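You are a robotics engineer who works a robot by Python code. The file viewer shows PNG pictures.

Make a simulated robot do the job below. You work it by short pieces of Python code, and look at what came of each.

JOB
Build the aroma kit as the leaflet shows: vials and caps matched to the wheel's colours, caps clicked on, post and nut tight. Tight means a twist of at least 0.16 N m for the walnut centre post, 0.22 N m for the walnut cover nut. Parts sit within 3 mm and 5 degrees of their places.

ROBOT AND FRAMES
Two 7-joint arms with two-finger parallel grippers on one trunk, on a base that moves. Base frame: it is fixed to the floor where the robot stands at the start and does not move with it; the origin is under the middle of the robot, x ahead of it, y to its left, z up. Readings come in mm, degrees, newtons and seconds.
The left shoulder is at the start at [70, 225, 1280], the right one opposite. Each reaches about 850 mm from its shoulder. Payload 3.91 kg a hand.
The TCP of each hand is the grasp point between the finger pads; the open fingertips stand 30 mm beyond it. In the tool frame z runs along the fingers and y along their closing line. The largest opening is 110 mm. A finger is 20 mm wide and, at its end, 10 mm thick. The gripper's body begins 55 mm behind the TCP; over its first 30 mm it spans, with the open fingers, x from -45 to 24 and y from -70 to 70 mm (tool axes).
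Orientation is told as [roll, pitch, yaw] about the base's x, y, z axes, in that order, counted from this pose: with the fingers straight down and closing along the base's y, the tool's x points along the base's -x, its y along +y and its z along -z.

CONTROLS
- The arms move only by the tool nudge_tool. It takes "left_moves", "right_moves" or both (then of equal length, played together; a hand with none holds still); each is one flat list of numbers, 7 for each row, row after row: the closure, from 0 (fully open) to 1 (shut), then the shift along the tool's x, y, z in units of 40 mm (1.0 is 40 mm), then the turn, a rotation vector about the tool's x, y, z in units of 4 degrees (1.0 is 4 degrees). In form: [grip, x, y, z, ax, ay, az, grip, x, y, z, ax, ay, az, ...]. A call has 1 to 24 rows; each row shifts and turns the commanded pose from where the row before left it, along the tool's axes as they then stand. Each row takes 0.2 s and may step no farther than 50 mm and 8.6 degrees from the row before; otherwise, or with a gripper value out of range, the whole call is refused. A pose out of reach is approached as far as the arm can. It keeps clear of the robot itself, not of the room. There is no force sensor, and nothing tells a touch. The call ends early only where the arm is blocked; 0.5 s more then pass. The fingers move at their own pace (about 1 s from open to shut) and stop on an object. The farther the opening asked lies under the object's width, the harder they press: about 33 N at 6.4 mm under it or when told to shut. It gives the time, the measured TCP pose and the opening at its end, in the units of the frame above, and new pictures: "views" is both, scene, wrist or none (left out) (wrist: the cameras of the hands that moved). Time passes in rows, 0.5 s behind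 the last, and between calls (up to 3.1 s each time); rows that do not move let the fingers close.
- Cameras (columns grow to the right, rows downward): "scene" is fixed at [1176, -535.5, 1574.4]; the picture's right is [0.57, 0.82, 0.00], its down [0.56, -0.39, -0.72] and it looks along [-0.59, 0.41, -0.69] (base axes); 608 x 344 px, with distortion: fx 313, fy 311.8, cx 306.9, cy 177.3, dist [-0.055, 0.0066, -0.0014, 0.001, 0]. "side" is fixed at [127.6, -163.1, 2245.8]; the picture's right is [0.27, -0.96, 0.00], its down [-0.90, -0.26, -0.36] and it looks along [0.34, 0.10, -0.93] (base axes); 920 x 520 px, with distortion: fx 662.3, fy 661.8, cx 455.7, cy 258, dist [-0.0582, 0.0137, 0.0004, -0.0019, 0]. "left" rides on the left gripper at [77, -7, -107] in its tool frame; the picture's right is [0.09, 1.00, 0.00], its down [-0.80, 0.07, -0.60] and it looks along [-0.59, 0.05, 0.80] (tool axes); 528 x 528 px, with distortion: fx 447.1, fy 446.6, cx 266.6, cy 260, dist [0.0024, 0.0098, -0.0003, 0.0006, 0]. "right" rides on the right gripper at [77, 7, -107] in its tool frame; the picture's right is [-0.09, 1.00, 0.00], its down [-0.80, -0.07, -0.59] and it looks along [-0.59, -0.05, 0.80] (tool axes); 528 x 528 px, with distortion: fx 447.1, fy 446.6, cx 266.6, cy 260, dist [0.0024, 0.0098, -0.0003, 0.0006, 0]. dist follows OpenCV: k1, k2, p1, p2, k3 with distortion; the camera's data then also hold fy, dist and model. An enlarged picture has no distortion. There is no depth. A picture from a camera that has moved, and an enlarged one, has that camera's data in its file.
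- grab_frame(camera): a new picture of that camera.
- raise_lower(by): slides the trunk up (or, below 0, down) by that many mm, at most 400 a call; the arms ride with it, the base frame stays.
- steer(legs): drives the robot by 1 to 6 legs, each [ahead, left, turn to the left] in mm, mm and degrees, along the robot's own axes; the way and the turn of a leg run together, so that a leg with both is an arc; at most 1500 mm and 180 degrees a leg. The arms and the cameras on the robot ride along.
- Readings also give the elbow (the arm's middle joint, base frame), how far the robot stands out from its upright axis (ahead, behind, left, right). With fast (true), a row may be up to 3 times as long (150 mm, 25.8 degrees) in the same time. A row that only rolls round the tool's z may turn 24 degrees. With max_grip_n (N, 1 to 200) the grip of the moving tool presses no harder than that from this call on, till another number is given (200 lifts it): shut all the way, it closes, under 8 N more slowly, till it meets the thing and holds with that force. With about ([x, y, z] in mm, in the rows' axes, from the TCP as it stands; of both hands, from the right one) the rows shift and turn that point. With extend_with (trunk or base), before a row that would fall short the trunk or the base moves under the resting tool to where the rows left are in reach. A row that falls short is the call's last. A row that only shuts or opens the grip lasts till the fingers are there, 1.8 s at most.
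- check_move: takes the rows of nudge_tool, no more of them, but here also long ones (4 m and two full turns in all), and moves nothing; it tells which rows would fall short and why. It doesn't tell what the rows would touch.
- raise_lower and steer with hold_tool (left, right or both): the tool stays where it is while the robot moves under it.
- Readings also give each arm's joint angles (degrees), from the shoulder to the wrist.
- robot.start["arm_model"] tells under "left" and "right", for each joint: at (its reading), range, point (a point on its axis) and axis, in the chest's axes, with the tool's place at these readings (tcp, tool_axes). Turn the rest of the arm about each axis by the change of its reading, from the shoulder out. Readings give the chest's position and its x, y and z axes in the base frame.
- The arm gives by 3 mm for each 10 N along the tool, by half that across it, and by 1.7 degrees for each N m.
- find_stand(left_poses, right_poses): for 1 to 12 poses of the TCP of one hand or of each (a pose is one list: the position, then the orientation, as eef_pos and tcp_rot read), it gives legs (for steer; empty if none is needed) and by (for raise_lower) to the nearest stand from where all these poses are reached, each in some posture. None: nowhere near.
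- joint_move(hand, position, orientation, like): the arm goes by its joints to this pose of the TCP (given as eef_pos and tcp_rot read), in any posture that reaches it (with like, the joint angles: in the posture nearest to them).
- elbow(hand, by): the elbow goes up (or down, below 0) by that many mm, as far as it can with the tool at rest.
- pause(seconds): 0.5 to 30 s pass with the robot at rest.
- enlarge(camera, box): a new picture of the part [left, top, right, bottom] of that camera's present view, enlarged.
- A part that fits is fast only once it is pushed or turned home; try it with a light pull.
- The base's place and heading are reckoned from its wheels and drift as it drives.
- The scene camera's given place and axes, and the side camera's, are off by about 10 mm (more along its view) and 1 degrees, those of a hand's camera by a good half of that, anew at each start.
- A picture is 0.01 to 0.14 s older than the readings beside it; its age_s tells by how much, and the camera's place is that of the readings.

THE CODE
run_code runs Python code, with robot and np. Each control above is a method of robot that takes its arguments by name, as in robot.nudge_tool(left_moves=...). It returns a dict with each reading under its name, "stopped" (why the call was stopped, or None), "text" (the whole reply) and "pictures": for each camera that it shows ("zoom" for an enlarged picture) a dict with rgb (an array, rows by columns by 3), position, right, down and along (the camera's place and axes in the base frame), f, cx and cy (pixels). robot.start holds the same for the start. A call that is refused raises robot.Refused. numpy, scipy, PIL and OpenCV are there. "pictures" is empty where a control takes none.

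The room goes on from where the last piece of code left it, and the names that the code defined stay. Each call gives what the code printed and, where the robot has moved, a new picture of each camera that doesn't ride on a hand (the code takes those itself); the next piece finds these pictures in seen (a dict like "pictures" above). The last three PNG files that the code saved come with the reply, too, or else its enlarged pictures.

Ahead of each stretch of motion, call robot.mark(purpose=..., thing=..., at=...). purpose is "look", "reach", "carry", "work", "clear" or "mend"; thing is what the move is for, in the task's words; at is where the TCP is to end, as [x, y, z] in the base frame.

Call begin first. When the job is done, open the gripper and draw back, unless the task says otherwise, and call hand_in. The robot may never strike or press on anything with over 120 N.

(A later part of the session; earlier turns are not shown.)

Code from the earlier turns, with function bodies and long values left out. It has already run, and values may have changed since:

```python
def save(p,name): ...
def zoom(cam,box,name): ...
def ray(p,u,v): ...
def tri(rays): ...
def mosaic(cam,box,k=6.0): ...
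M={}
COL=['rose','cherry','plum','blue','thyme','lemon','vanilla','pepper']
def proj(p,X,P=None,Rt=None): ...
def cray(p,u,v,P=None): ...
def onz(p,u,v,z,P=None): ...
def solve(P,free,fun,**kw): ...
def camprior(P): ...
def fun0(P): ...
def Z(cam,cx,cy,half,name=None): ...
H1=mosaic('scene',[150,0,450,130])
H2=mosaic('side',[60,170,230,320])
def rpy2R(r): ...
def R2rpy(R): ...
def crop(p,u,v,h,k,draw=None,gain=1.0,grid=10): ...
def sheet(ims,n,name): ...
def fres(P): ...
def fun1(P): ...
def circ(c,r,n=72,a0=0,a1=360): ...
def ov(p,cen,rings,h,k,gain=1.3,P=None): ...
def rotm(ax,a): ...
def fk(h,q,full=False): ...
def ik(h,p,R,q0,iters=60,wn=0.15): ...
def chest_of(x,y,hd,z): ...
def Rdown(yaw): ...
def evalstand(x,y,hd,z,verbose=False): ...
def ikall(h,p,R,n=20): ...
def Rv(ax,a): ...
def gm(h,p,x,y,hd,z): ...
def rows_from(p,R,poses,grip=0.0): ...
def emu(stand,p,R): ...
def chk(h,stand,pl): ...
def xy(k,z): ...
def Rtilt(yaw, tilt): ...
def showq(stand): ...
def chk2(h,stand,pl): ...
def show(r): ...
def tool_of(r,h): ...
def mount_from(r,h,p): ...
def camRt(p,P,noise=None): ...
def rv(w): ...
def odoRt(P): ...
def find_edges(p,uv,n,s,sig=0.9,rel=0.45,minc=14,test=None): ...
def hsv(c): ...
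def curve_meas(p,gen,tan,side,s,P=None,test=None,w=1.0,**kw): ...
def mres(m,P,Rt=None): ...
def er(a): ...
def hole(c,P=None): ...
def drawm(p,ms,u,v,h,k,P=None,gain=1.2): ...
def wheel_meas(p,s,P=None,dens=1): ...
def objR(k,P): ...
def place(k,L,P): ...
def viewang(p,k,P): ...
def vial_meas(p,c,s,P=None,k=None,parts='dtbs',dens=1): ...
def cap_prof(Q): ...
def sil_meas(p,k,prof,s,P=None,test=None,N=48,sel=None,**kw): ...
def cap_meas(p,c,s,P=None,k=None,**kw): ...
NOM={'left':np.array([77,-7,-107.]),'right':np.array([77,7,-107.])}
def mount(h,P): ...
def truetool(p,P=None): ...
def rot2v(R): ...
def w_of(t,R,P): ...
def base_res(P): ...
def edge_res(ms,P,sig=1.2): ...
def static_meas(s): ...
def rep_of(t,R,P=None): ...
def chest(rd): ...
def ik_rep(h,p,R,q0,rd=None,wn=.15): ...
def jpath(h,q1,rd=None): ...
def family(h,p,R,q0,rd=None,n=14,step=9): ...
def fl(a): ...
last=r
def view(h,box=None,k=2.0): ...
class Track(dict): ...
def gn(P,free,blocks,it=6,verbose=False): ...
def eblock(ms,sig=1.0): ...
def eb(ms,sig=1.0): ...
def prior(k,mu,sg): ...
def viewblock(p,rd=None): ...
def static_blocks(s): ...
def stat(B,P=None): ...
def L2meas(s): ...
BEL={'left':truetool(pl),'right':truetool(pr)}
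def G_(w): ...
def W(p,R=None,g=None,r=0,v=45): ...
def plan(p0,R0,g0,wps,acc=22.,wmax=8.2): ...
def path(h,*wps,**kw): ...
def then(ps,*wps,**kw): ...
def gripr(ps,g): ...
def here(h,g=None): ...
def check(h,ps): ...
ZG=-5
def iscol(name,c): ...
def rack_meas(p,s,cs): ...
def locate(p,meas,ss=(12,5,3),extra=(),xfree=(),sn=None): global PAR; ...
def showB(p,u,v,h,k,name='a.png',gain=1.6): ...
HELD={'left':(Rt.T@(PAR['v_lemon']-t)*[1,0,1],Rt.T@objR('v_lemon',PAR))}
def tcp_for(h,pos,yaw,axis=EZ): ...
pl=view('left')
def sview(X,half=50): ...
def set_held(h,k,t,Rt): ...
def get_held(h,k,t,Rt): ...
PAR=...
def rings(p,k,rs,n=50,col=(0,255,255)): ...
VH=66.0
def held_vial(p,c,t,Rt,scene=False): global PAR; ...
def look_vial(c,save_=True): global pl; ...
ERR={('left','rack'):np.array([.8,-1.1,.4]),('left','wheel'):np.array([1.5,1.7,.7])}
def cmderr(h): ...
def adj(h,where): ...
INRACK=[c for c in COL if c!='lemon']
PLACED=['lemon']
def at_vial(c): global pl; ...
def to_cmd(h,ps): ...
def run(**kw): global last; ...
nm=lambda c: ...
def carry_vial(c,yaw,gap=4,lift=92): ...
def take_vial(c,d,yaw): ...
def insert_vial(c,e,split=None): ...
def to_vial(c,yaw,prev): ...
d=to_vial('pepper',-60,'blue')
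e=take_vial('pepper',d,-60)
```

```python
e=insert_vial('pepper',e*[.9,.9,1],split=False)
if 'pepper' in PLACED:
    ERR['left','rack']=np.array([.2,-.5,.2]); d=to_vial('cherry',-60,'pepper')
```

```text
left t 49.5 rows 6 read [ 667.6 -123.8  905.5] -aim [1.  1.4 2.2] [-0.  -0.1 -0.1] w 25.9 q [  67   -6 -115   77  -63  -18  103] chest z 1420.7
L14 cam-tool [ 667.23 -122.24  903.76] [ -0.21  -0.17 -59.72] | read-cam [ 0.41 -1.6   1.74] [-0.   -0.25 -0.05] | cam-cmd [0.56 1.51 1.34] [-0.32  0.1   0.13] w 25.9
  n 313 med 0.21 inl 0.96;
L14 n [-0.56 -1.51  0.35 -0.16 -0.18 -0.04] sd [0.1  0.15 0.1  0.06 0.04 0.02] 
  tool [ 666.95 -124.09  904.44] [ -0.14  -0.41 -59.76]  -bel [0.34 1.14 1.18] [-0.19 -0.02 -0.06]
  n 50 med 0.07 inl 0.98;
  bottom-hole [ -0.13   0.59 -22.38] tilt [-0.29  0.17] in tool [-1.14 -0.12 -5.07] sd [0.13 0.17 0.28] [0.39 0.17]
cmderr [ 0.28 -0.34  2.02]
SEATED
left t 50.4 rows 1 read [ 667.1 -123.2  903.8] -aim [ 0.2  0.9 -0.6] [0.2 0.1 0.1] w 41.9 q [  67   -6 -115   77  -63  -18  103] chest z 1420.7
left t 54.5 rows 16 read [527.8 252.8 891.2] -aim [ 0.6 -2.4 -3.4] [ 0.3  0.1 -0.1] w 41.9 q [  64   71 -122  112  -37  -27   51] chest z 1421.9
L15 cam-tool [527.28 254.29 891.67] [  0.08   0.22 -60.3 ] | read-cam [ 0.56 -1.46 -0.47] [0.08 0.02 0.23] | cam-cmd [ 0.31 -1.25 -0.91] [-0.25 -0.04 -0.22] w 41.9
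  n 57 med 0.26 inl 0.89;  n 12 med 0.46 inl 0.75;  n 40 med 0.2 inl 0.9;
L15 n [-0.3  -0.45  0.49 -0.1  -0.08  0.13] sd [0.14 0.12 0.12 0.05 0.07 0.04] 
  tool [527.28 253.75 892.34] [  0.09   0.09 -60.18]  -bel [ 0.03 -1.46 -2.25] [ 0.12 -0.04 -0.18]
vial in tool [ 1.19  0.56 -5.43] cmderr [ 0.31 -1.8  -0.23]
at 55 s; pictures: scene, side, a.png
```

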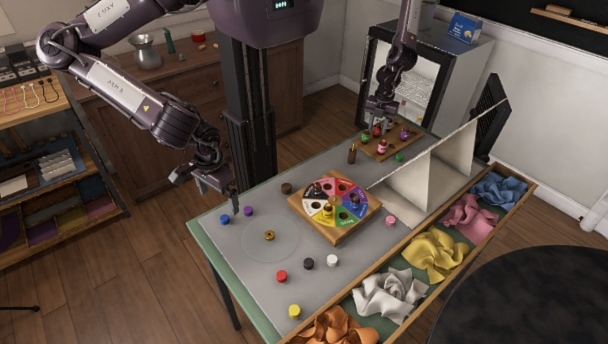

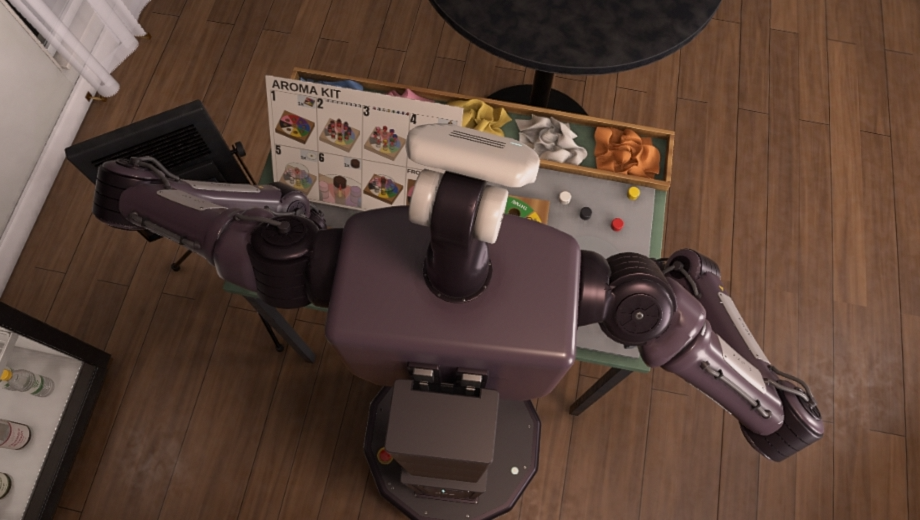

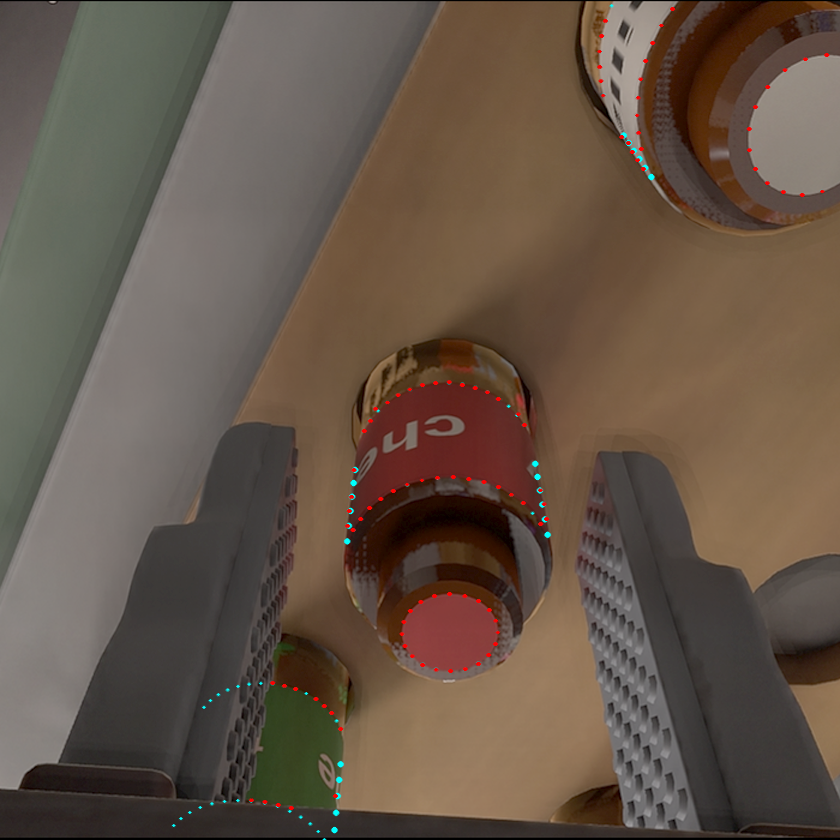

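```python
ERR['left','wheel']=np.array([.3,-.5,.4])
e=take_vial('cherry',d,-60)
if np.hypot(*e[:2])<2.5 and 2<e[2]<6: e=insert_vial('cherry',e*[.9,.9,1],split=np.hypot(*e[:2])>2.2)
```

```text
left t 55.9 rows 1 read [528.2 252.5 891.5] -aim [ 1.  -1.2 -0.8] [0.1 0.2 0.1] w 25.8 q [  64   71 -122  112  -38  -27   51] chest z 1421.9
left t 59.8 rows 15 read [689.2 -44.8 931.9] -aim [-0.5  1.6  2.1] [ 0.2  0.3 -0.1] w 25.8 q [  71    9 -111   88  -66  -18   98] chest z 1417.6
L16 cam-tool [688.39 -42.96 932.95] [ -0.01   0.38 -60.1 ] | read-cam [ 0.83 -1.89 -1.05] [0.03 0.   0.02] | cam-cmd [-0.99  1.64  2.88] [-0.22  0.15 -0.19] w 25.8
  n 355 med 0.17 inl 0.95;
L16 n [-0.18 -0.96 -0.58 -0.16 -0.03 -0.04] sd [0.15 0.16 0.14 0.05 0.04 0.02] 
  tool [688.23 -44.25 932.56] [ -0.06   0.23 -60.14]  -bel [-1.46  2.14  2.73] [-0.01  0.23 -0.14]
  n 99 med 0.12 inl 0.98;
  bottom-hole [-1.69  1.35  6.06] tilt [ 0.1  -0.11] in tool [ 1.71 -0.15 -5.39] sd [0.1  0.13 0.24] [0.11 0.11]
cmderr [-1.15  0.35  2.5 ]
at 60 s; pictures: scene, side, a.png
```

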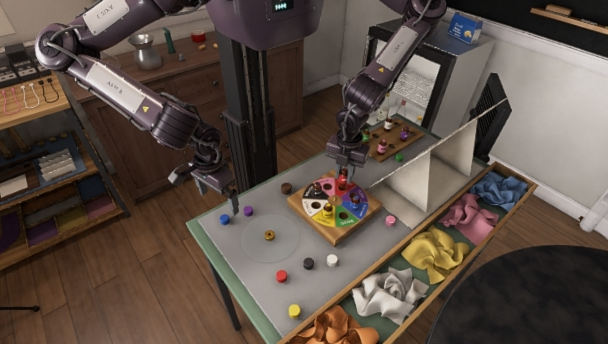

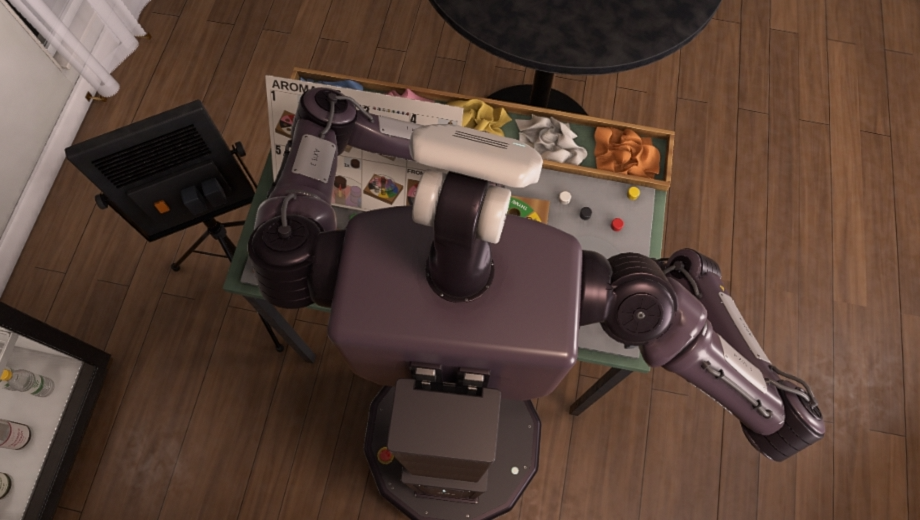

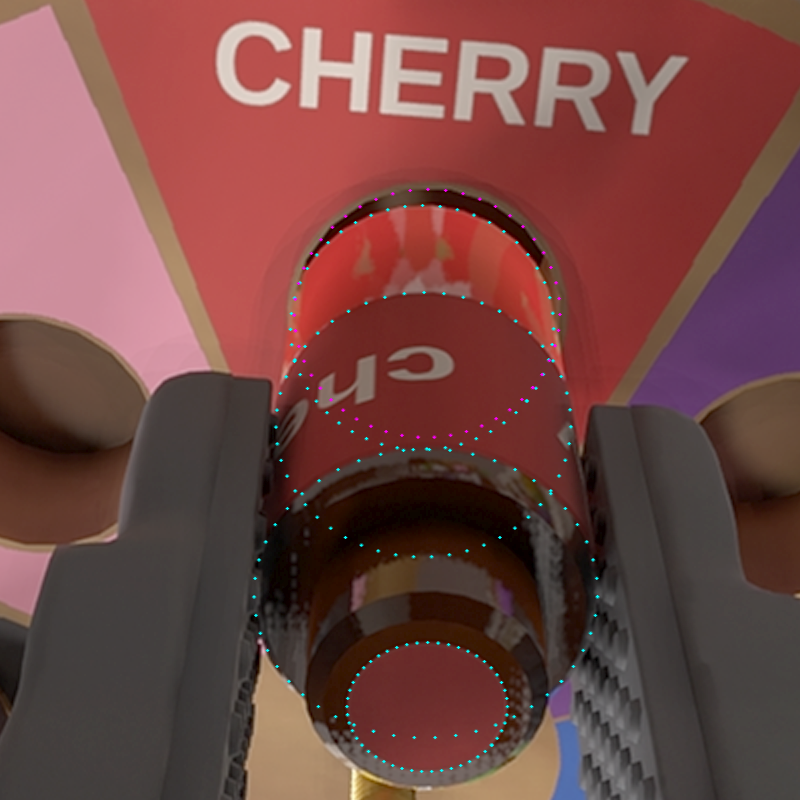

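```python
print(last['left_elbow'])
g=robot.grab_frame(camera='left'); print(g['text'],g['pictures']['left']['position'],pl['position'])
e=look_vial('cherry'); print(cmderr('left'))
```

```text
[630.7, 213.0, 1311.9]
taken [ 645.8   21.3 1040.6] [ 645.8   21.3 1040.6]
L17 cam-tool [688.39 -42.96 932.95] [ -0.01   0.38 -60.1 ] | read-cam [ 0.83 -1.89 -1.05] [0.03 0.   0.02] | cam-cmd [-0.99  1.64  2.88] [-0.22  0.15 -0.19] w 25.8
  n 354 med 0.18 inl 0.95;
L17 n [-0.18 -0.96 -0.58 -0.16 -0.04 -0.05] sd [0.15 0.16 0.14 0.05 0.04 0.02] 
  tool [688.23 -44.25 932.56] [ -0.06   0.22 -60.14]  -bel [-0. -0. -0.] [-0. -0. -0.]
  n 99 med 0.12 inl 0.98;
  bottom-hole [-1.68  1.35  6.07] tilt [ 0.1  -0.13] in tool [ 1.72 -0.15 -5.39] sd [0.1  0.13 0.24] [0.11 0.11]
[-1.15  0.35  2.5 ]
at 60 s; pictures: a.png
```

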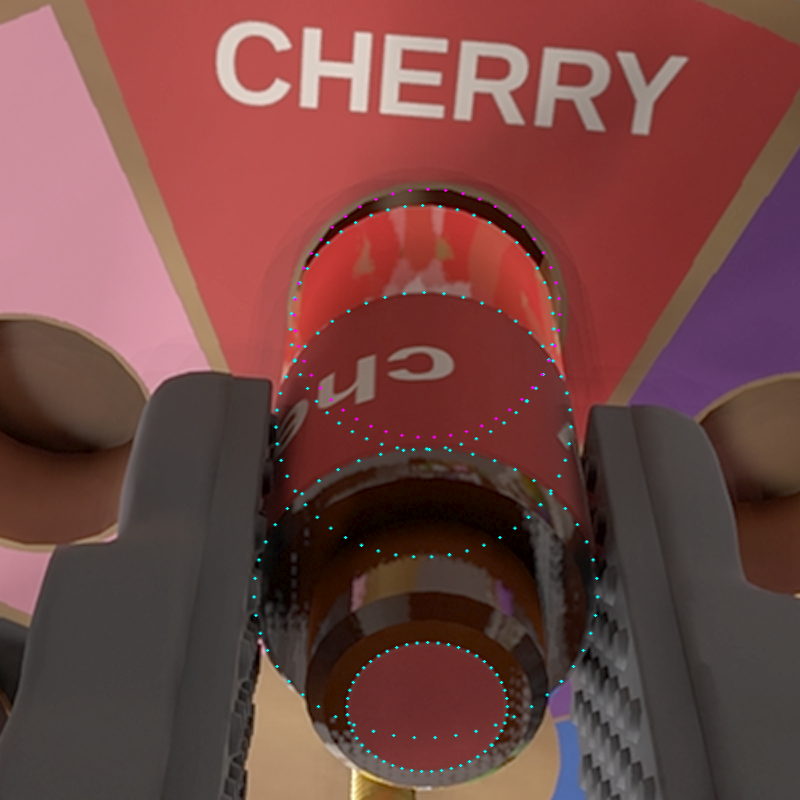

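```python
def blend(h,e,mu=(.3,-.3,.5),f=.45): return e-f*(cmderr(h)-np.array(mu))
e=insert_vial('cherry',blend('left',e)/[.9,.9,1],split=True)
```

```text
left t 60.8 rows 4 read [688.9 -44.4 922.1] -aim [-0.3  0.9 -1.3] [0.2 0.  0.1] w 25.8 q [  70    8 -111   86  -64  -18   97] chest z 1417.6
L18 cam-tool [690.4  -45.06 922.28] [ -0.13   0.41 -60.15] | read-cam [-1.48  0.61 -0.18] [ 0.05 -0.12  0.08] | cam-cmd [-0.    0.6   1.38] [-0.24  0.27 -0.24] w 25.8
  n 327 med 0.2 inl 0.96;
L18 n [-1.32  0.09  0.08 -0.11 -0.1  -0.02] sd [0.14 0.16 0.13 0.05 0.04 0.02] 
  tool [689.25 -45.19 922.56] [ -0.1    0.27 -60.18]  -bel [-0.01  0.13 -0.84] [ 0.02  0.05 -0.03]
  n 99 med 0.11 inl 0.98;
  bottom-hole [-0.75  0.48 -4.  ] tilt [ 0.19 -0.03] in tool [ 1.67 -0.15 -5.33] sd [0.1  0.13 0.24] [0.11 0.11]
left t 61.7 rows 3 read [692.  -45.6 904.4] -aim [ 2.4 -0.1  1.4] [0.2 0.1 0. ] w 25.8 q [  68    7 -112   83  -62  -18   95] chest z 1417.7
L19 cam-tool [690.66 -45.46 903.86] [ -0.11   0.35 -60.17] | read-cam [ 1.35 -0.1   0.54] [ 0.13  0.06 -0.  ] | cam-cmd [-0.11  0.44  2.56] [-0.28  0.22 -0.26] w 25.8
  n 308 med 0.21 inl 0.94;
L19 n [-0.12 -0.56  0.3  -0.03 -0.04  0.  ] sd [0.13 0.15 0.13 0.06 0.04 0.02] 
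  tool [690.61 -46.06 904.22] [ -0.1    0.31 -60.17]  -bel [ 0.99 -0.64  1.27] [0.04 0.02 0.01]
  n 98 med 0.3 inl 0.87;
  bottom-hole [  0.59  -1.   -22.11] tilt [-0.45 -0.08] in tool [ 1.84 -0.16 -5.55] sd [0.1  0.13 0.24] [0.12 0.14]
cmderr [-0.17 -0.16  2.92]
SEATED
at 62 s; pictures: scene, side, a.png
```

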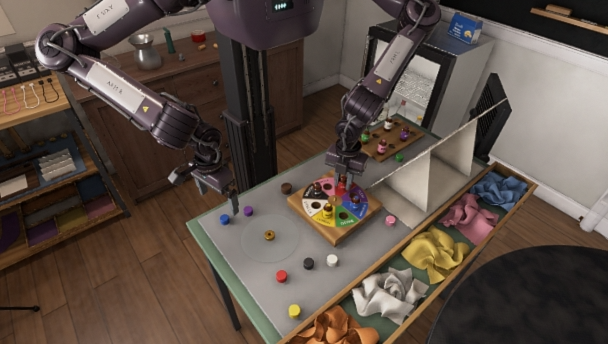

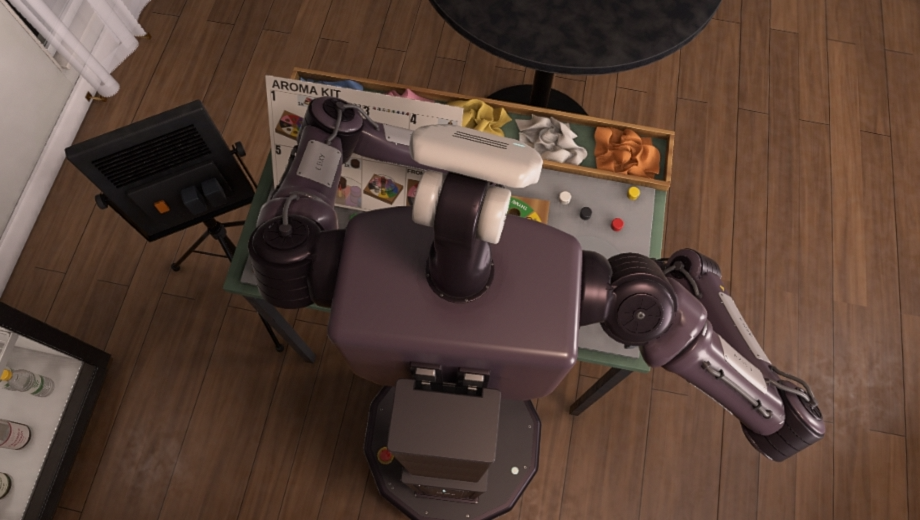

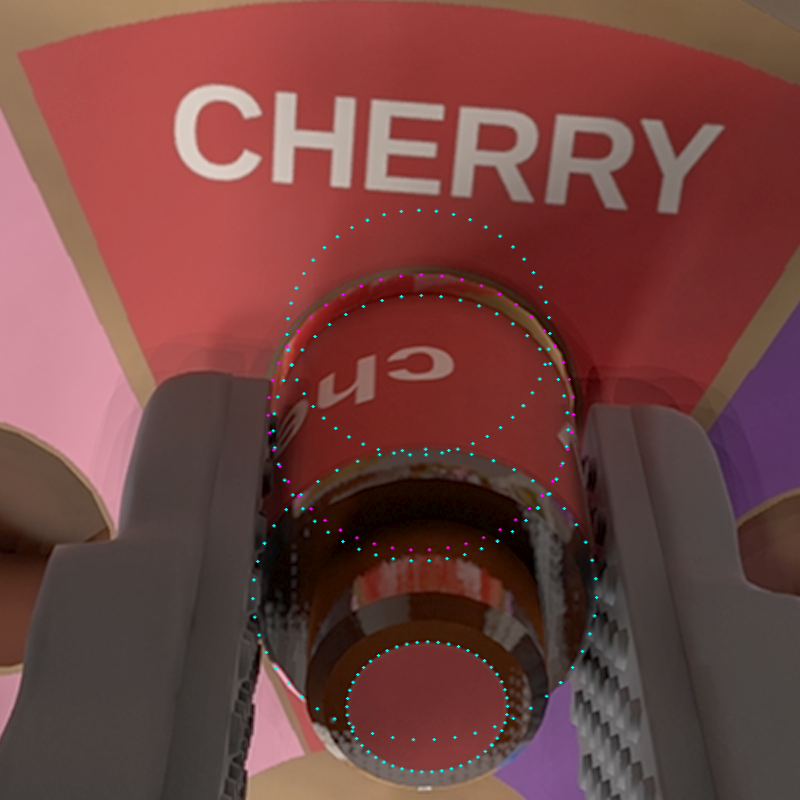

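```python
def boxl(x,y,z):
    c=np.array([[a,b,d] for a in x for b in y for d in z],float); E=[(0,1),(2,3),(4,5),(6,7),(0,2),(1,3),(4,6),(5,7),(0,4),(1,5),(2,6),(3,7)]
    return [c[list(e)] for e in E]
HB=dict(rail=((-24,24),(-58,58),(-80,-55)),body=((-29,29),(-60,60),(-115,-80)),motor=((-46,-24),(-18,18),(-110,-62)))
def drawhand(p,t,Rt,h,u,v,hh,k):
    D=[]
    bx=list(HB.values())+[((68,108),(-18+NOM[h][1],18+NOM[h][1]),(-140,-100))]
    for b in bx:
        for l in boxl(*b): D.append((proj(p,t+l@Rt.T),(0,255,255),'l'))
    for z,r in((-115,40),(-150,42),(-190,55),(-235,55)): D.append((proj(p,t+circ([0,0,z],r)@Rt.T),(255,0,255),'l'))
    return crop(p,u,v,hh,k,D,gain=1.7,grid=0)
tR,RR=truetool(M['right']); tL,RL=truetool(M['left'])
sheet([drawhand(H1,tR,RR,'right',600,340,340,1.3),drawhand(H2,tL,RL,'left',560,450,442,1)],2,'a.png')
```

```text
at 62 s; pictures: a.png
```

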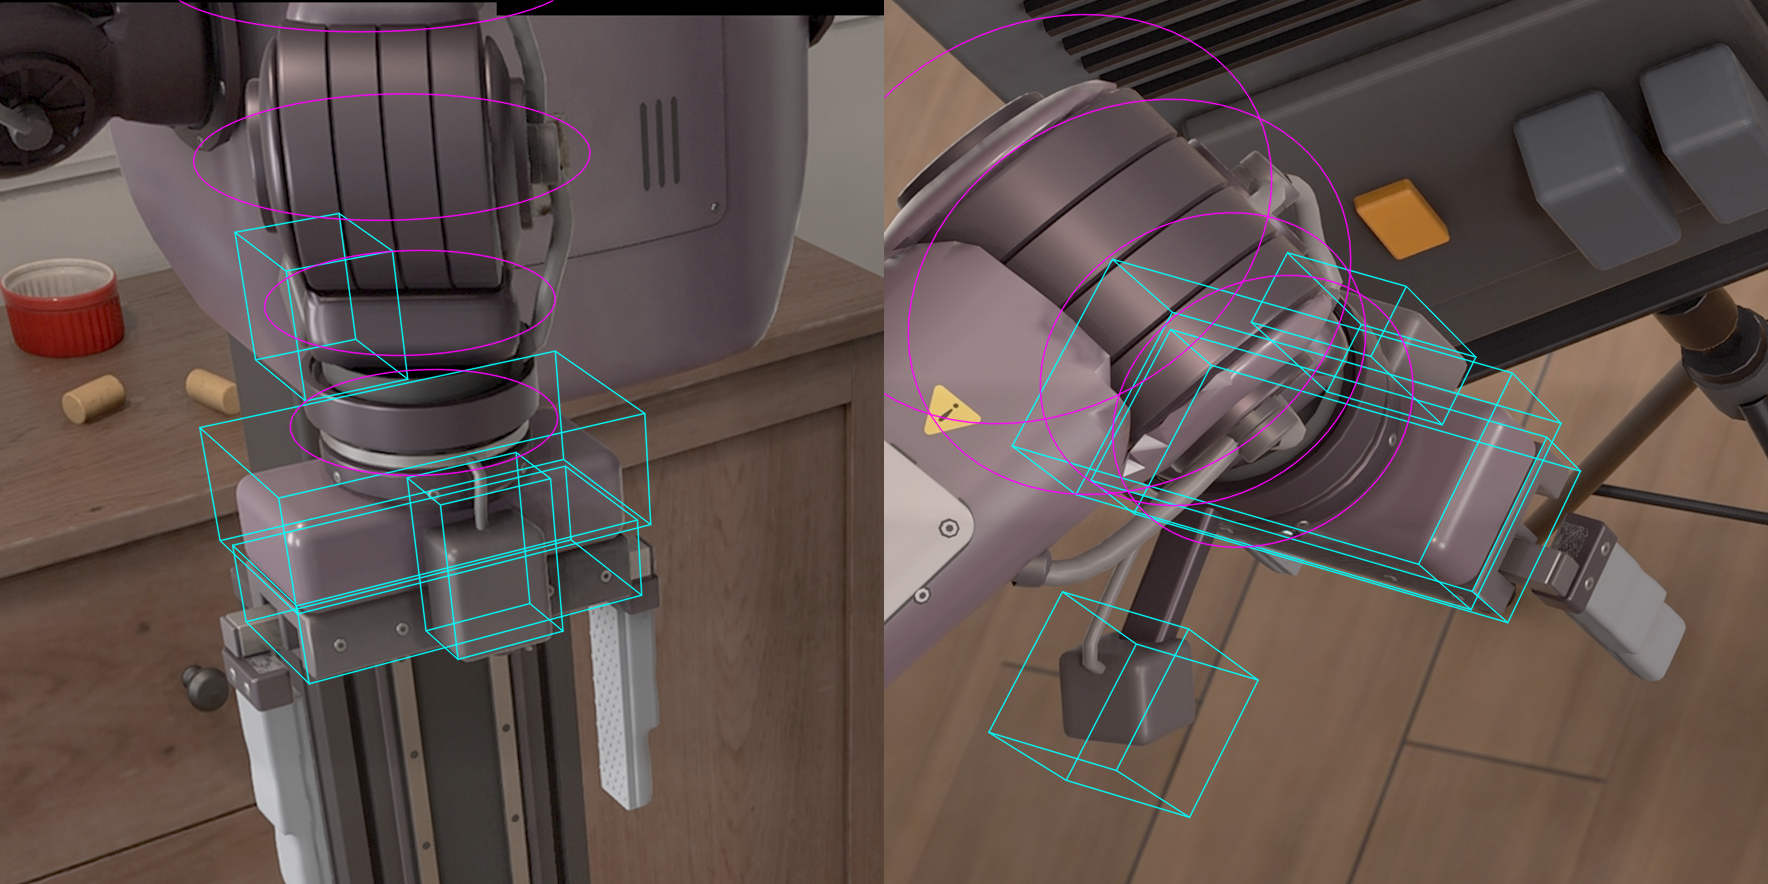

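```python
def boxpts(x,y,z,st_=5):
    g=[np.linspace(a,b,max(2,int(abs(b-a)/st_)+1)) for a,b in(x,y,z)]; X=np.stack(np.meshgrid(*g,indexing='ij'),-1).reshape(-1,3)
    return X[(np.isin(X[:,0],x))|(np.isin(X[:,1],y))|(np.isin(X[:,2],z))]
def handpts(h,w):
    cy=NOM[h][1]*1.3; P_={}
    P_['body']=np.r_[boxpts((-25,25),(-56,56),(-102,-55)),boxpts((-46,-24),(-16,16),(-100,-60))]
    P_['cam']=boxpts((68,108),(cy-18,cy+18),(-140,-98))
    P_['wrist']=np.concatenate([circ([0,0,z],r,30) for z,r in[(-105,40),(-120,40),(-135,42),(-150,46),(-165,52),(-180,55),(-195,55),(-210,55),(-225,48),(-238,30)]])
    f=[]
    for s_ in(-1,1):
        for (y0,y1),z in[((0,10.5),(8,30)),((0,15),(-40,8)),((0,17),(-55,-40))]:
            q=boxpts((-10,10),(w/2+y0,w/2+y1),z,3); q[:,1]*=s_; f.append(q)
    P_['fing']=np.concatenate(f); return P_
def d_leaf(X):
    o=PAR['lf_BR']; u=PAR['lf_BL']-o; v=PAR['lf_TR']-o; Lu,Lv=np.linalg.norm(u),np.linalg.norm(v); u=u/Lu; v=v/Lv; n=np.cross(u,v)
    q=(X-o)@np.stack([u,v,n],1); lo=np.array([0,-6,0]); hi=np.array([Lu,Lv,5]); return np.linalg.norm(np.maximum(np.maximum(lo-q,q-hi),0),axis=1)
def d_cyl(X,c,r,z0,z1): return np.hypot(np.maximum(np.hypot(X[:,0]-c[0],X[:,1]-c[1])-r,0),np.maximum(np.maximum(z0-X[:,2],X[:,2]-z1),0))
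def d_base(X):
    q=(X-PAR['wheel'][:3])@rv([0,0,PAR['wheel'][3]+22.5]); return np.linalg.norm(np.maximum(np.maximum([-100,-100,-35]-q,q-[100,100,0]),0),axis=1)
ZM=831.5; CAPPED=[]
def obstacles(skip=()):
    O={'leaf':d_leaf,'base':d_base,'mat':lambda X:X[:,2]-ZM}
    for c in PLACED: O['pv_'+c]=(lambda X,c=c:d_cyl(X,hole(c),14,865,917)) if c in CAPPED else (lambda X,c=c:np.minimum(d_cyl(X,hole(c),14,865,898),d_cyl(X,hole(c),9.7,865,910)))
    for c in INRACK: O['v_'+c]=lambda X,c=c:d_cyl(X,PAR['v_'+c],13.5,830,898)
    for c in COL:
        if c not in CAPPED: O['c_'+c]=lambda X,c=c:d_cyl(X,PAR['c_'+c],13.5,830,849.5)
    O.update(EXTRA); return {k:v for k,v in O.items() if k not in skip}
EXTRA={'post':lambda X:np.minimum(d_cyl(X,PAR['post'],13.5,830,887),d_cyl(X,PAR['post'],4,830,912)),'nut':lambda X:d_cyl(X,PAR['nut'],17,830,853),'cover':lambda X:np.minimum(d_cyl(X,PAR['knob'],14,830,848),d_cyl(X,PAR['knob'],80,830,835.5))}
def clearance(h,ps,skip=(),w=None,held=None,n=4):
    O=obstacles(skip); best={}
    for p,R,g in ps:
        H=handpts(h,w or (27 if g>.8 else 110*(1-g)))
        if held is not None: H['held']=held
        for part,L in H.items():
            X=p+L@R.T
            for k,f in O.items():
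                d_=f(X).min()
                if d_<best.get((part,k),(1e9,))[0]: best[part,k]=(round(float(d_),1),p.round(0).tolist())
    out=sorted((v,k) for k,v in best.items())[:n]; print('  clear:',[(k,v) for v,k in out]); return out[0][0][0]
for c,y in[('thyme',-85),('rose',-85),('vanilla',-35),('plum',-35),('plum',-25)]:
    print(c,y); clearance('left',[(hole(c)+[0,0,38.5+dz],Rdown(y),G_(42)) for dz in(0,20,40,60,80,90)],n=5)
ERR['left','rack']=np.array([.2,-.8,0]); d=to_vial('thyme',-85,'cherry')
```

```text
thyme -85
  clear: [(('fing', 'base'), (8.5, [777.0, -111.0, 904.0])), (('fing', 'pv_lemon'), (9.9, [777.0, -111.0, 904.0])), (('fing', 'pv_blue'), (26.5, [777.0, -111.0, 904.0])), (('fing', 'mat'), (42.9, [777.0, -111.0, 904.0])), (('cam', 'leaf'), (47.1, [777.0, -111.0, 904.0]))]
rose -85
  clear: [(('fing', 'base'), (8.5, [661.0, -81.0, 904.0])), (('fing', 'pv_cherry'), (9.9, [661.0, -81.0, 904.0])), (('fing', 'pv_pepper'), (26.5, [661.0, -81.0, 904.0])), (('fing', 'mat'), (42.9, [661.0, -81.0, 904.0])), (('body', 'pv_cherry'), (49.4, [661.0, -81.0, 904.0]))]
vanilla -35
  clear: [(('fing', 'base'), (8.5, [704.0, -154.0, 904.0])), (('fing', 'pv_lemon'), (9.8, [704.0, -154.0, 924.0])), (('fing', 'pv_pepper'), (26.6, [704.0, -154.0, 904.0])), (('fing', 'mat'), (42.9, [704.0, -154.0, 904.0])), (('body', 'pv_lemon'), (49.4, [704.0, -154.0, 904.0]))]
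plum -35
  clear: [(('fing', 'base'), (8.5, [735.0, -38.0, 904.0])), (('fing', 'pv_cherry'), (9.8, [735.0, -38.0, 924.0])), (('fing', 'pv_blue'), (26.6, [735.0, -38.0, 904.0])), (('body', 'leaf'), (29.0, [735.0, -38.0, 904.0])), (('fing', 'leaf'), (30.5, [735.0, -38.0, 904.0]))]
plum -25
  clear: [(('fing', 'base'), (8.5, [735.0, -38.0, 904.0])), (('fing', 'pv_cherry'), (14.6, [735.0, -38.0, 904.0])), (('fing', 'pv_blue'), (22.6, [735.0, -38.0, 924.0])), (('body', 'leaf'), (27.8, [735.0, -38.0, 904.0])), (('fing', 'leaf'), (29.9, [735.0, -38.0, 904.0]))]
left t 62.5 rows 1 read [692.1 -45.3 903.9] -aim [ 1.5  0.8 -0.3] [ 0.1  0.2 -0. ] w 41.5 q [  68    7 -112   82  -62  -18   95] chest z 1417.6
left t 65.6 rows 13 read [531.7 190.6 890.9] -aim [-1.  -0.4 -4.8] [ 0.  -0.1  0.4] w 41.5 q [  66   60 -125  115  -40  -32   39] chest z 1420.7
L20 cam-tool [533.17 192.08 893.12] [  0.16   0.04 -84.59] | read-cam [-1.43 -1.47 -2.22] [-0.05  0.05  0.02] | cam-cmd [0.27 0.92 0.35] [-0.26  0.04  0.15] w 41.5
  n 39 med 0.22 inl 0.9;  n 57 med 0.19 inl 0.95;
L20 n [-1.07 -0.64 -0.36  0.02 -0.01 -0.02] sd [0.17 0.19 0.14 0.07 0.06 0.05] 
  tool [532.1  191.48 892.74] [  0.17   0.06 -84.61]  -bel [-0.63  0.47 -2.96] [ 0.07 -0.16  0.39]
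vial in tool [-1.2   0.9  -5.03] cmderr [-0.8   0.31 -0.04]
at 66 s; pictures: scene, side, a.png
```

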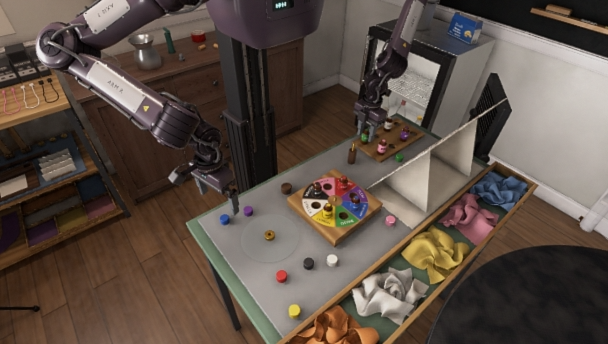

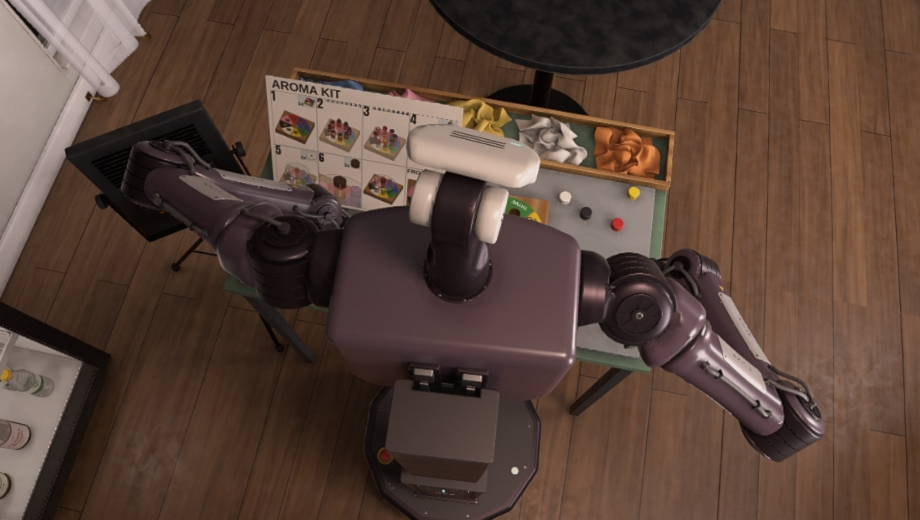

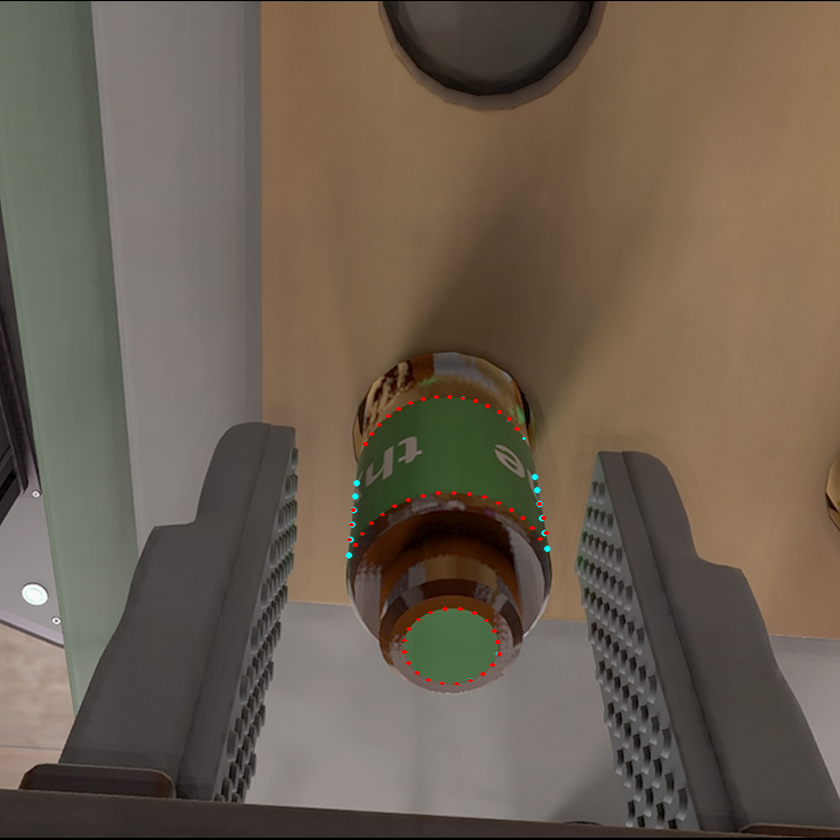

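```python
def heldpts(h,r,L):
    d,Ro=HELD[h]; return d+np.concatenate([circ([0,0,-z],r,16) for z in np.linspace(0,L,6)])@Ro.T
def carry_vial(c,yaw,gap=4,lift=101):
    t,Rt=BEL['left']; ph,Rh=tcp_for('left',hole(c)+[0,0,VH+gap],yaw); ph=ph+adj('left','wheel')
    top=t[2]+lift
    ps=path('left',W(t+[0,0,18],v=20),W(np.r_[t[:2],top],r=22),W(np.r_[ph[:2],top],Rh,r=20),W(ph+[0,0,15],v=25),W(ph,v=10))
    assert clearance('left',ps,skip=('base','mat'),held=heldpts('left',13.4,66))>6
    return ps
def do_vial(c,d,yaw):
    ERR['left','wheel']=np.array([.3,-.3,.6])
    e=take_vial(c,d,yaw); b=blend('left',e)
    if np.hypot(*e[:2])<3 and 1.5<e[2]<7.5: e=insert_vial(c,b/[.9,.9,1],split=np.hypot(*e[:2])>2.3)
    return e
e=do_vial('thyme',d,-85)
```

```text
left t 67.3 rows 1 read [533.6 192.  892.2] -aim [ 1.5  0.5 -0.5] [ 0.   0.3 -0.1] w 25.8 q [  66   60 -124  115  -40  -32   39] chest z 1420.7
  clear: [(('fing', 'pv_lemon'), (12.7, [776.0, -109.0, 930.0])), (('held', 'pv_blue'), (17.7, [776.0, -109.0, 948.0])), (('held', 'pv_lemon'), (18.4, [776.0, -109.0, 948.0])), (('fing', 'pv_blue'), (22.2, [776.0, -109.0, 930.0]))]
left t 71.6 rows 16 read [ 777.8 -110.9  931.8] -aim [ 1.9 -1.4  1.6] [ 0.3 -0.3 -0.1] w 25.8 q [  70  -10 -110   56  -66   -8   62] chest z 1421.2
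L21 cam-tool [ 777.54 -108.48  930.99] [  0.41   0.24 -84.99] | read-cam [ 0.26 -2.39  0.81] [ 0.07 -0.09 -0.08] | cam-cmd [0.81 1.32 0.72] [-0.03 -0.19  0.14] w 25.8
  n 332 med 0.18 inl 0.98;
L21 n [-0.67 -1.51  0.11 -0.1   0.05 -0.09] sd [0.23 0.16 0.11 0.05 0.07 0.02] 
  tool [ 776.64 -110.21  931.22] [  0.34   0.14 -85.08]  -bel [ 0.71 -0.73  0.99] [ 0.11 -0.16 -0.08]
  n 75 med 0.1 inl 1.0;
  bottom-hole [ 0.07 -0.27  4.51] tilt [ 0.21 -0.53] in tool [-1.58 -0.17 -5.19] sd [0.05 0.16 0.23] [0.15 0.18]
cmderr [-0.09 -0.41  0.96]
left t 73.0 rows 5 read [ 778.1 -111.   905. ] -aim [ 1.7 -1.   1.7] [-0.   0.1  0.1] w 25.8 q [  67  -12 -112   49  -63   -8   59] chest z 1421.1
L22 cam-tool [ 778.32 -109.75  904.99] [  0.27   0.29 -85.17] | read-cam [-0.22 -1.22  0.01] [-0.2   0.05  0.2 ] | cam-cmd [ 1.83 -0.17  2.63] [ 0.02 -0.05 -0.04] w 25.8
  n 275 med 0.18 inl 0.95;
L22 n [-0.81 -0.38 -0.66 -0.13  0.09  0.05] sd [0.16 0.13 0.11 0.05 0.05 0.02] 
  tool [ 777.42 -110.35  904.47] [  0.17   0.17 -85.12]  -bel [ 1.02 -0.36  1.16] [ 0.02  0.18 -0.04]
  n 85 med 0.12 inl 0.94;
  bottom-hole [  0.75  -0.37 -22.22] tilt [ 0.25 -0.45] in tool [-1.57 -0.17 -5.2 ] sd [0.05 0.16 0.24] [0.14 0.16]
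cmderr [ 0.92 -0.77  2.12]
SEATED
at 73 s; pictures: scene, side, a.png
```

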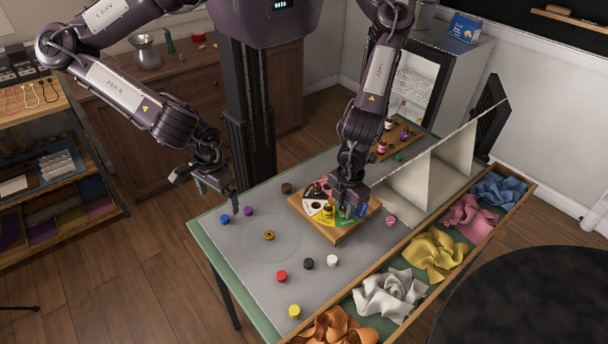

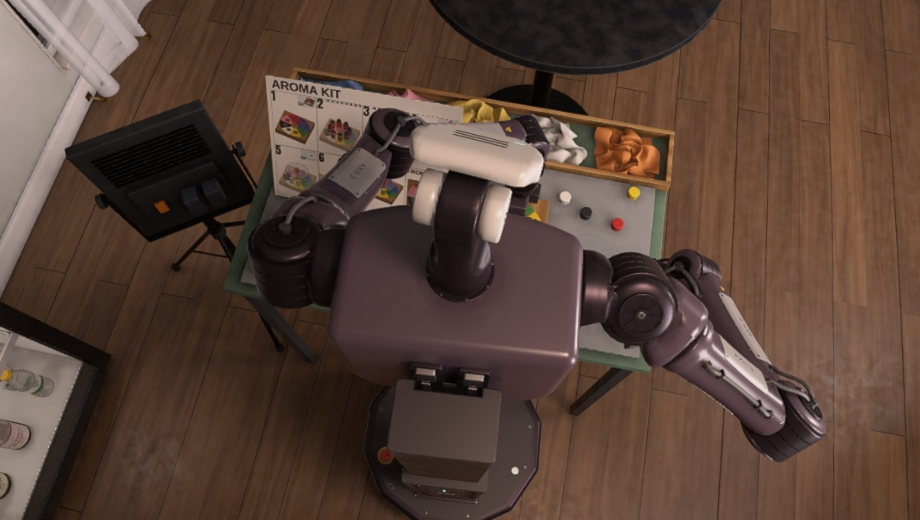

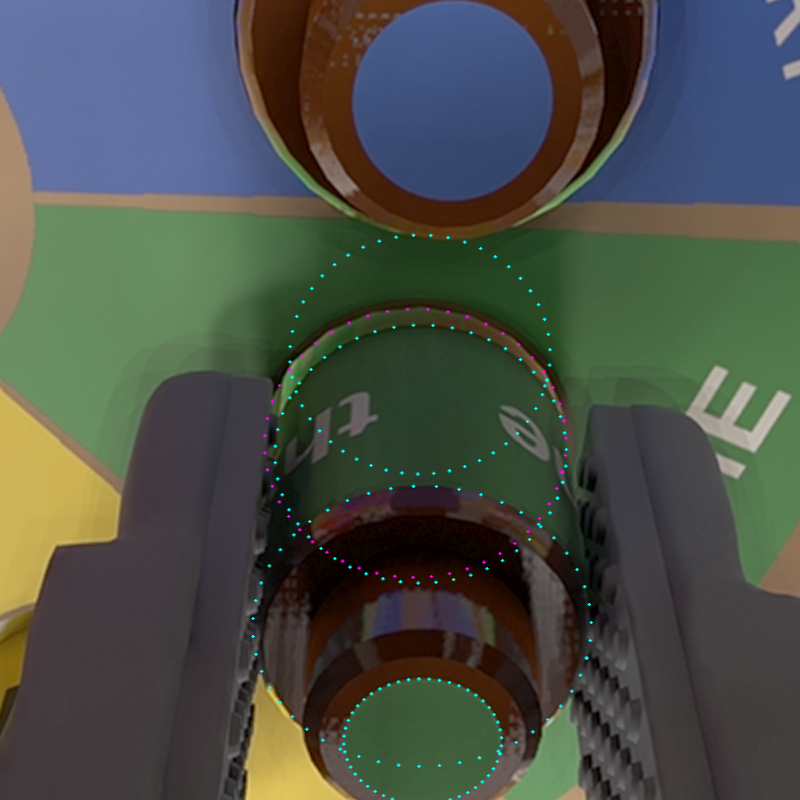

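```python
def to_vial(c,yaw,prev):
    robot.mark(purpose='clear',thing=nm(prev)+' vial',at=fl(BEL['left'][0]))
    t=BEL['left'][0]; ERR['left','rack']=np.array([0,-.5,0]); v=PAR['v_'+c]+[0,0,ZG]+adj('left','rack')
    ps=path('left',W(t+[0,0,20],g=G_(42),v=20),W(np.r_[t[:2],975],r=22),W(np.r_[v[:2],964],yaw,r=22),W(v+[0,0,25],v=28),W(v,v=16))
    assert clearance('left',ps,skip=('base','mat'))>4
    check('left',ps); run(left=here('left',G_(42)))
    robot.mark(purpose='reach',thing=nm(c)+' vial',at=fl(v)); run(left=ps)
    return at_vial(c)
d=to_vial('rose',-85,'thyme')
assert np.abs(d[:2]).max()<4
e=do_vial('rose',d,-85)
```

```text
clear: [(('fing', 'v_rose'), (6.6, [614.0, 197.0, 921.0])), (('fing', 'pv_thyme'), (6.6, [777.0, -110.0, 915.0])), (('fing', 'pv_lemon'), (10.9, [777.0, -110.0, 915.0])), (('fing', 'pv_blue'), (25.3, [777.0, -110.0, 915.0]))]
left t 74.0 rows 1 read [ 777.3 -110.4  903.6] -aim [-0.1 -0.  -0.9] [ 0.  -0.  -0.1] w 41.8 q [  67  -12 -112   49  -63   -8   59] chest z 1420.4
left t 77.8 rows 14 read [612.  197.6 894.8] -aim [-1.6  0.2 -0.1] [ 0.2 -0.2  0. ] w 41.8 q [  70   52 -121  105  -46  -23   42] chest z 1420.6
L23 cam-tool [613.44 197.48 895.43] [  0.21   0.26 -85.14] | read-cam [-1.46  0.15 -0.63] [-0.06  0.01  0.16] | cam-cmd [ 0.8  -0.68  2.68] [ 0.17 -0.15 -0.12] w 41.8
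  n 59 med 0.12 inl 0.9;
L23 n [-1.26 -0.52 -0.38 -0.    0.04 -0.01] sd [0.22 0.27 0.22 0.08 0.08 0.1 ] 
  tool [612.08 196.96 895.04] [  0.17   0.26 -85.15]  -bel [-1.49 -0.43  0.17] [ 0.28 -0.14 -0.15]
vial in tool [ 0.66  0.63 -2.71] cmderr [-0.56 -1.2   2.29]
left t 79.4 rows 1 read [612.1 197.6 895. ] -aim [-0.   0.7 -0. ] [-0.2  0.3 -0. ] w 25.7 q [  70   52 -121  105  -47  -23   42] chest z 1420.6
  clear: [(('fing', 'pv_cherry'), (14.2, [660.0, -82.0, 935.0])), (('held', 'pv_pepper'), (18.0, [660.0, -82.0, 935.0])), (('held', 'pv_cherry'), (19.8, [660.0, -82.0, 935.0])), (('fing', 'pv_pepper'), (23.1, [660.0, -82.0, 935.0]))]
left t 83.2 rows 14 read [662.  -81.7 934.8] -aim [ 1.6  0.4 -0.1] [-0.2  0.1  0. ] w 25.7 q [  71    3 -113   89  -65  -18   81] chest z 1418.7
L24 cam-tool [662.12 -81.9  935.16] [  0.07   0.07 -85.02] | read-cam [-0.08  0.18 -0.36] [ 0.03 -0.03  0.05] | cam-cmd [ 1.12 -1.    2.58] [-0.07 -0.   -0.16] w 25.7
  n 366 med 0.2 inl 0.91;
L24 n [-0.64  0.26 -0.5   0.    0.    0.01] sd [0.18 0.14 0.13 0.05 0.05 0.02] 
  tool [661.49 -81.64 934.66] [  0.07   0.08 -85.02]  -bel [ 1.04  0.46 -0.21] [-0.23  0.1  -0.02]
  n 65 med 0.06 inl 1.0;
  bottom-hole [ 0.1  -0.69  5.43] tilt [-0.13 -0.04] in tool [ 0.56 -0.15 -2.67] sd [0.05 0.17 0.25] [0.34 0.39]
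cmderr [ 0.48 -0.73  2.08]
left t 84.7 rows 6 read [662.6 -81.  905.9] -aim [ 1.2  0.1 -0.4] [ 0.  -0.1  0. ] w 25.7 q [  68    2 -115   85  -62  -19   78] chest z 1418.7
L25 cam-tool [662.56 -81.23 906.7 ] [  0.19   0.13 -84.86] | read-cam [ 0.09  0.21 -0.8 ] [-0.03 -0.01 -0.12] | cam-cmd [ 1.57 -0.82  2.44] [ 0.   -0.12  0.01] w 25.7
  n 270 med 0.22 inl 0.9;
L25 n [-1.11  0.12  0.31 -0.02  0.11 -0.09] sd [0.19 0.16 0.12 0.06 0.07 0.02] 
  tool [661.12 -81.16 907.  ] [  0.08   0.13 -84.95]  -bel [-0.35 -0.02  0.67] [ 0.05 -0.01  0.07]
  n 82 med 0.24 inl 0.89;
  bottom-hole [ -0.97   0.3  -22.31] tilt [0.39 0.59] in tool [ 0.47 -0.13 -2.58] sd [0.05 0.17 0.25] [0.16 0.14]
cmderr [ 0.13 -0.75  2.74]
SEATED
at 85 s; pictures: scene, side, a.png
```

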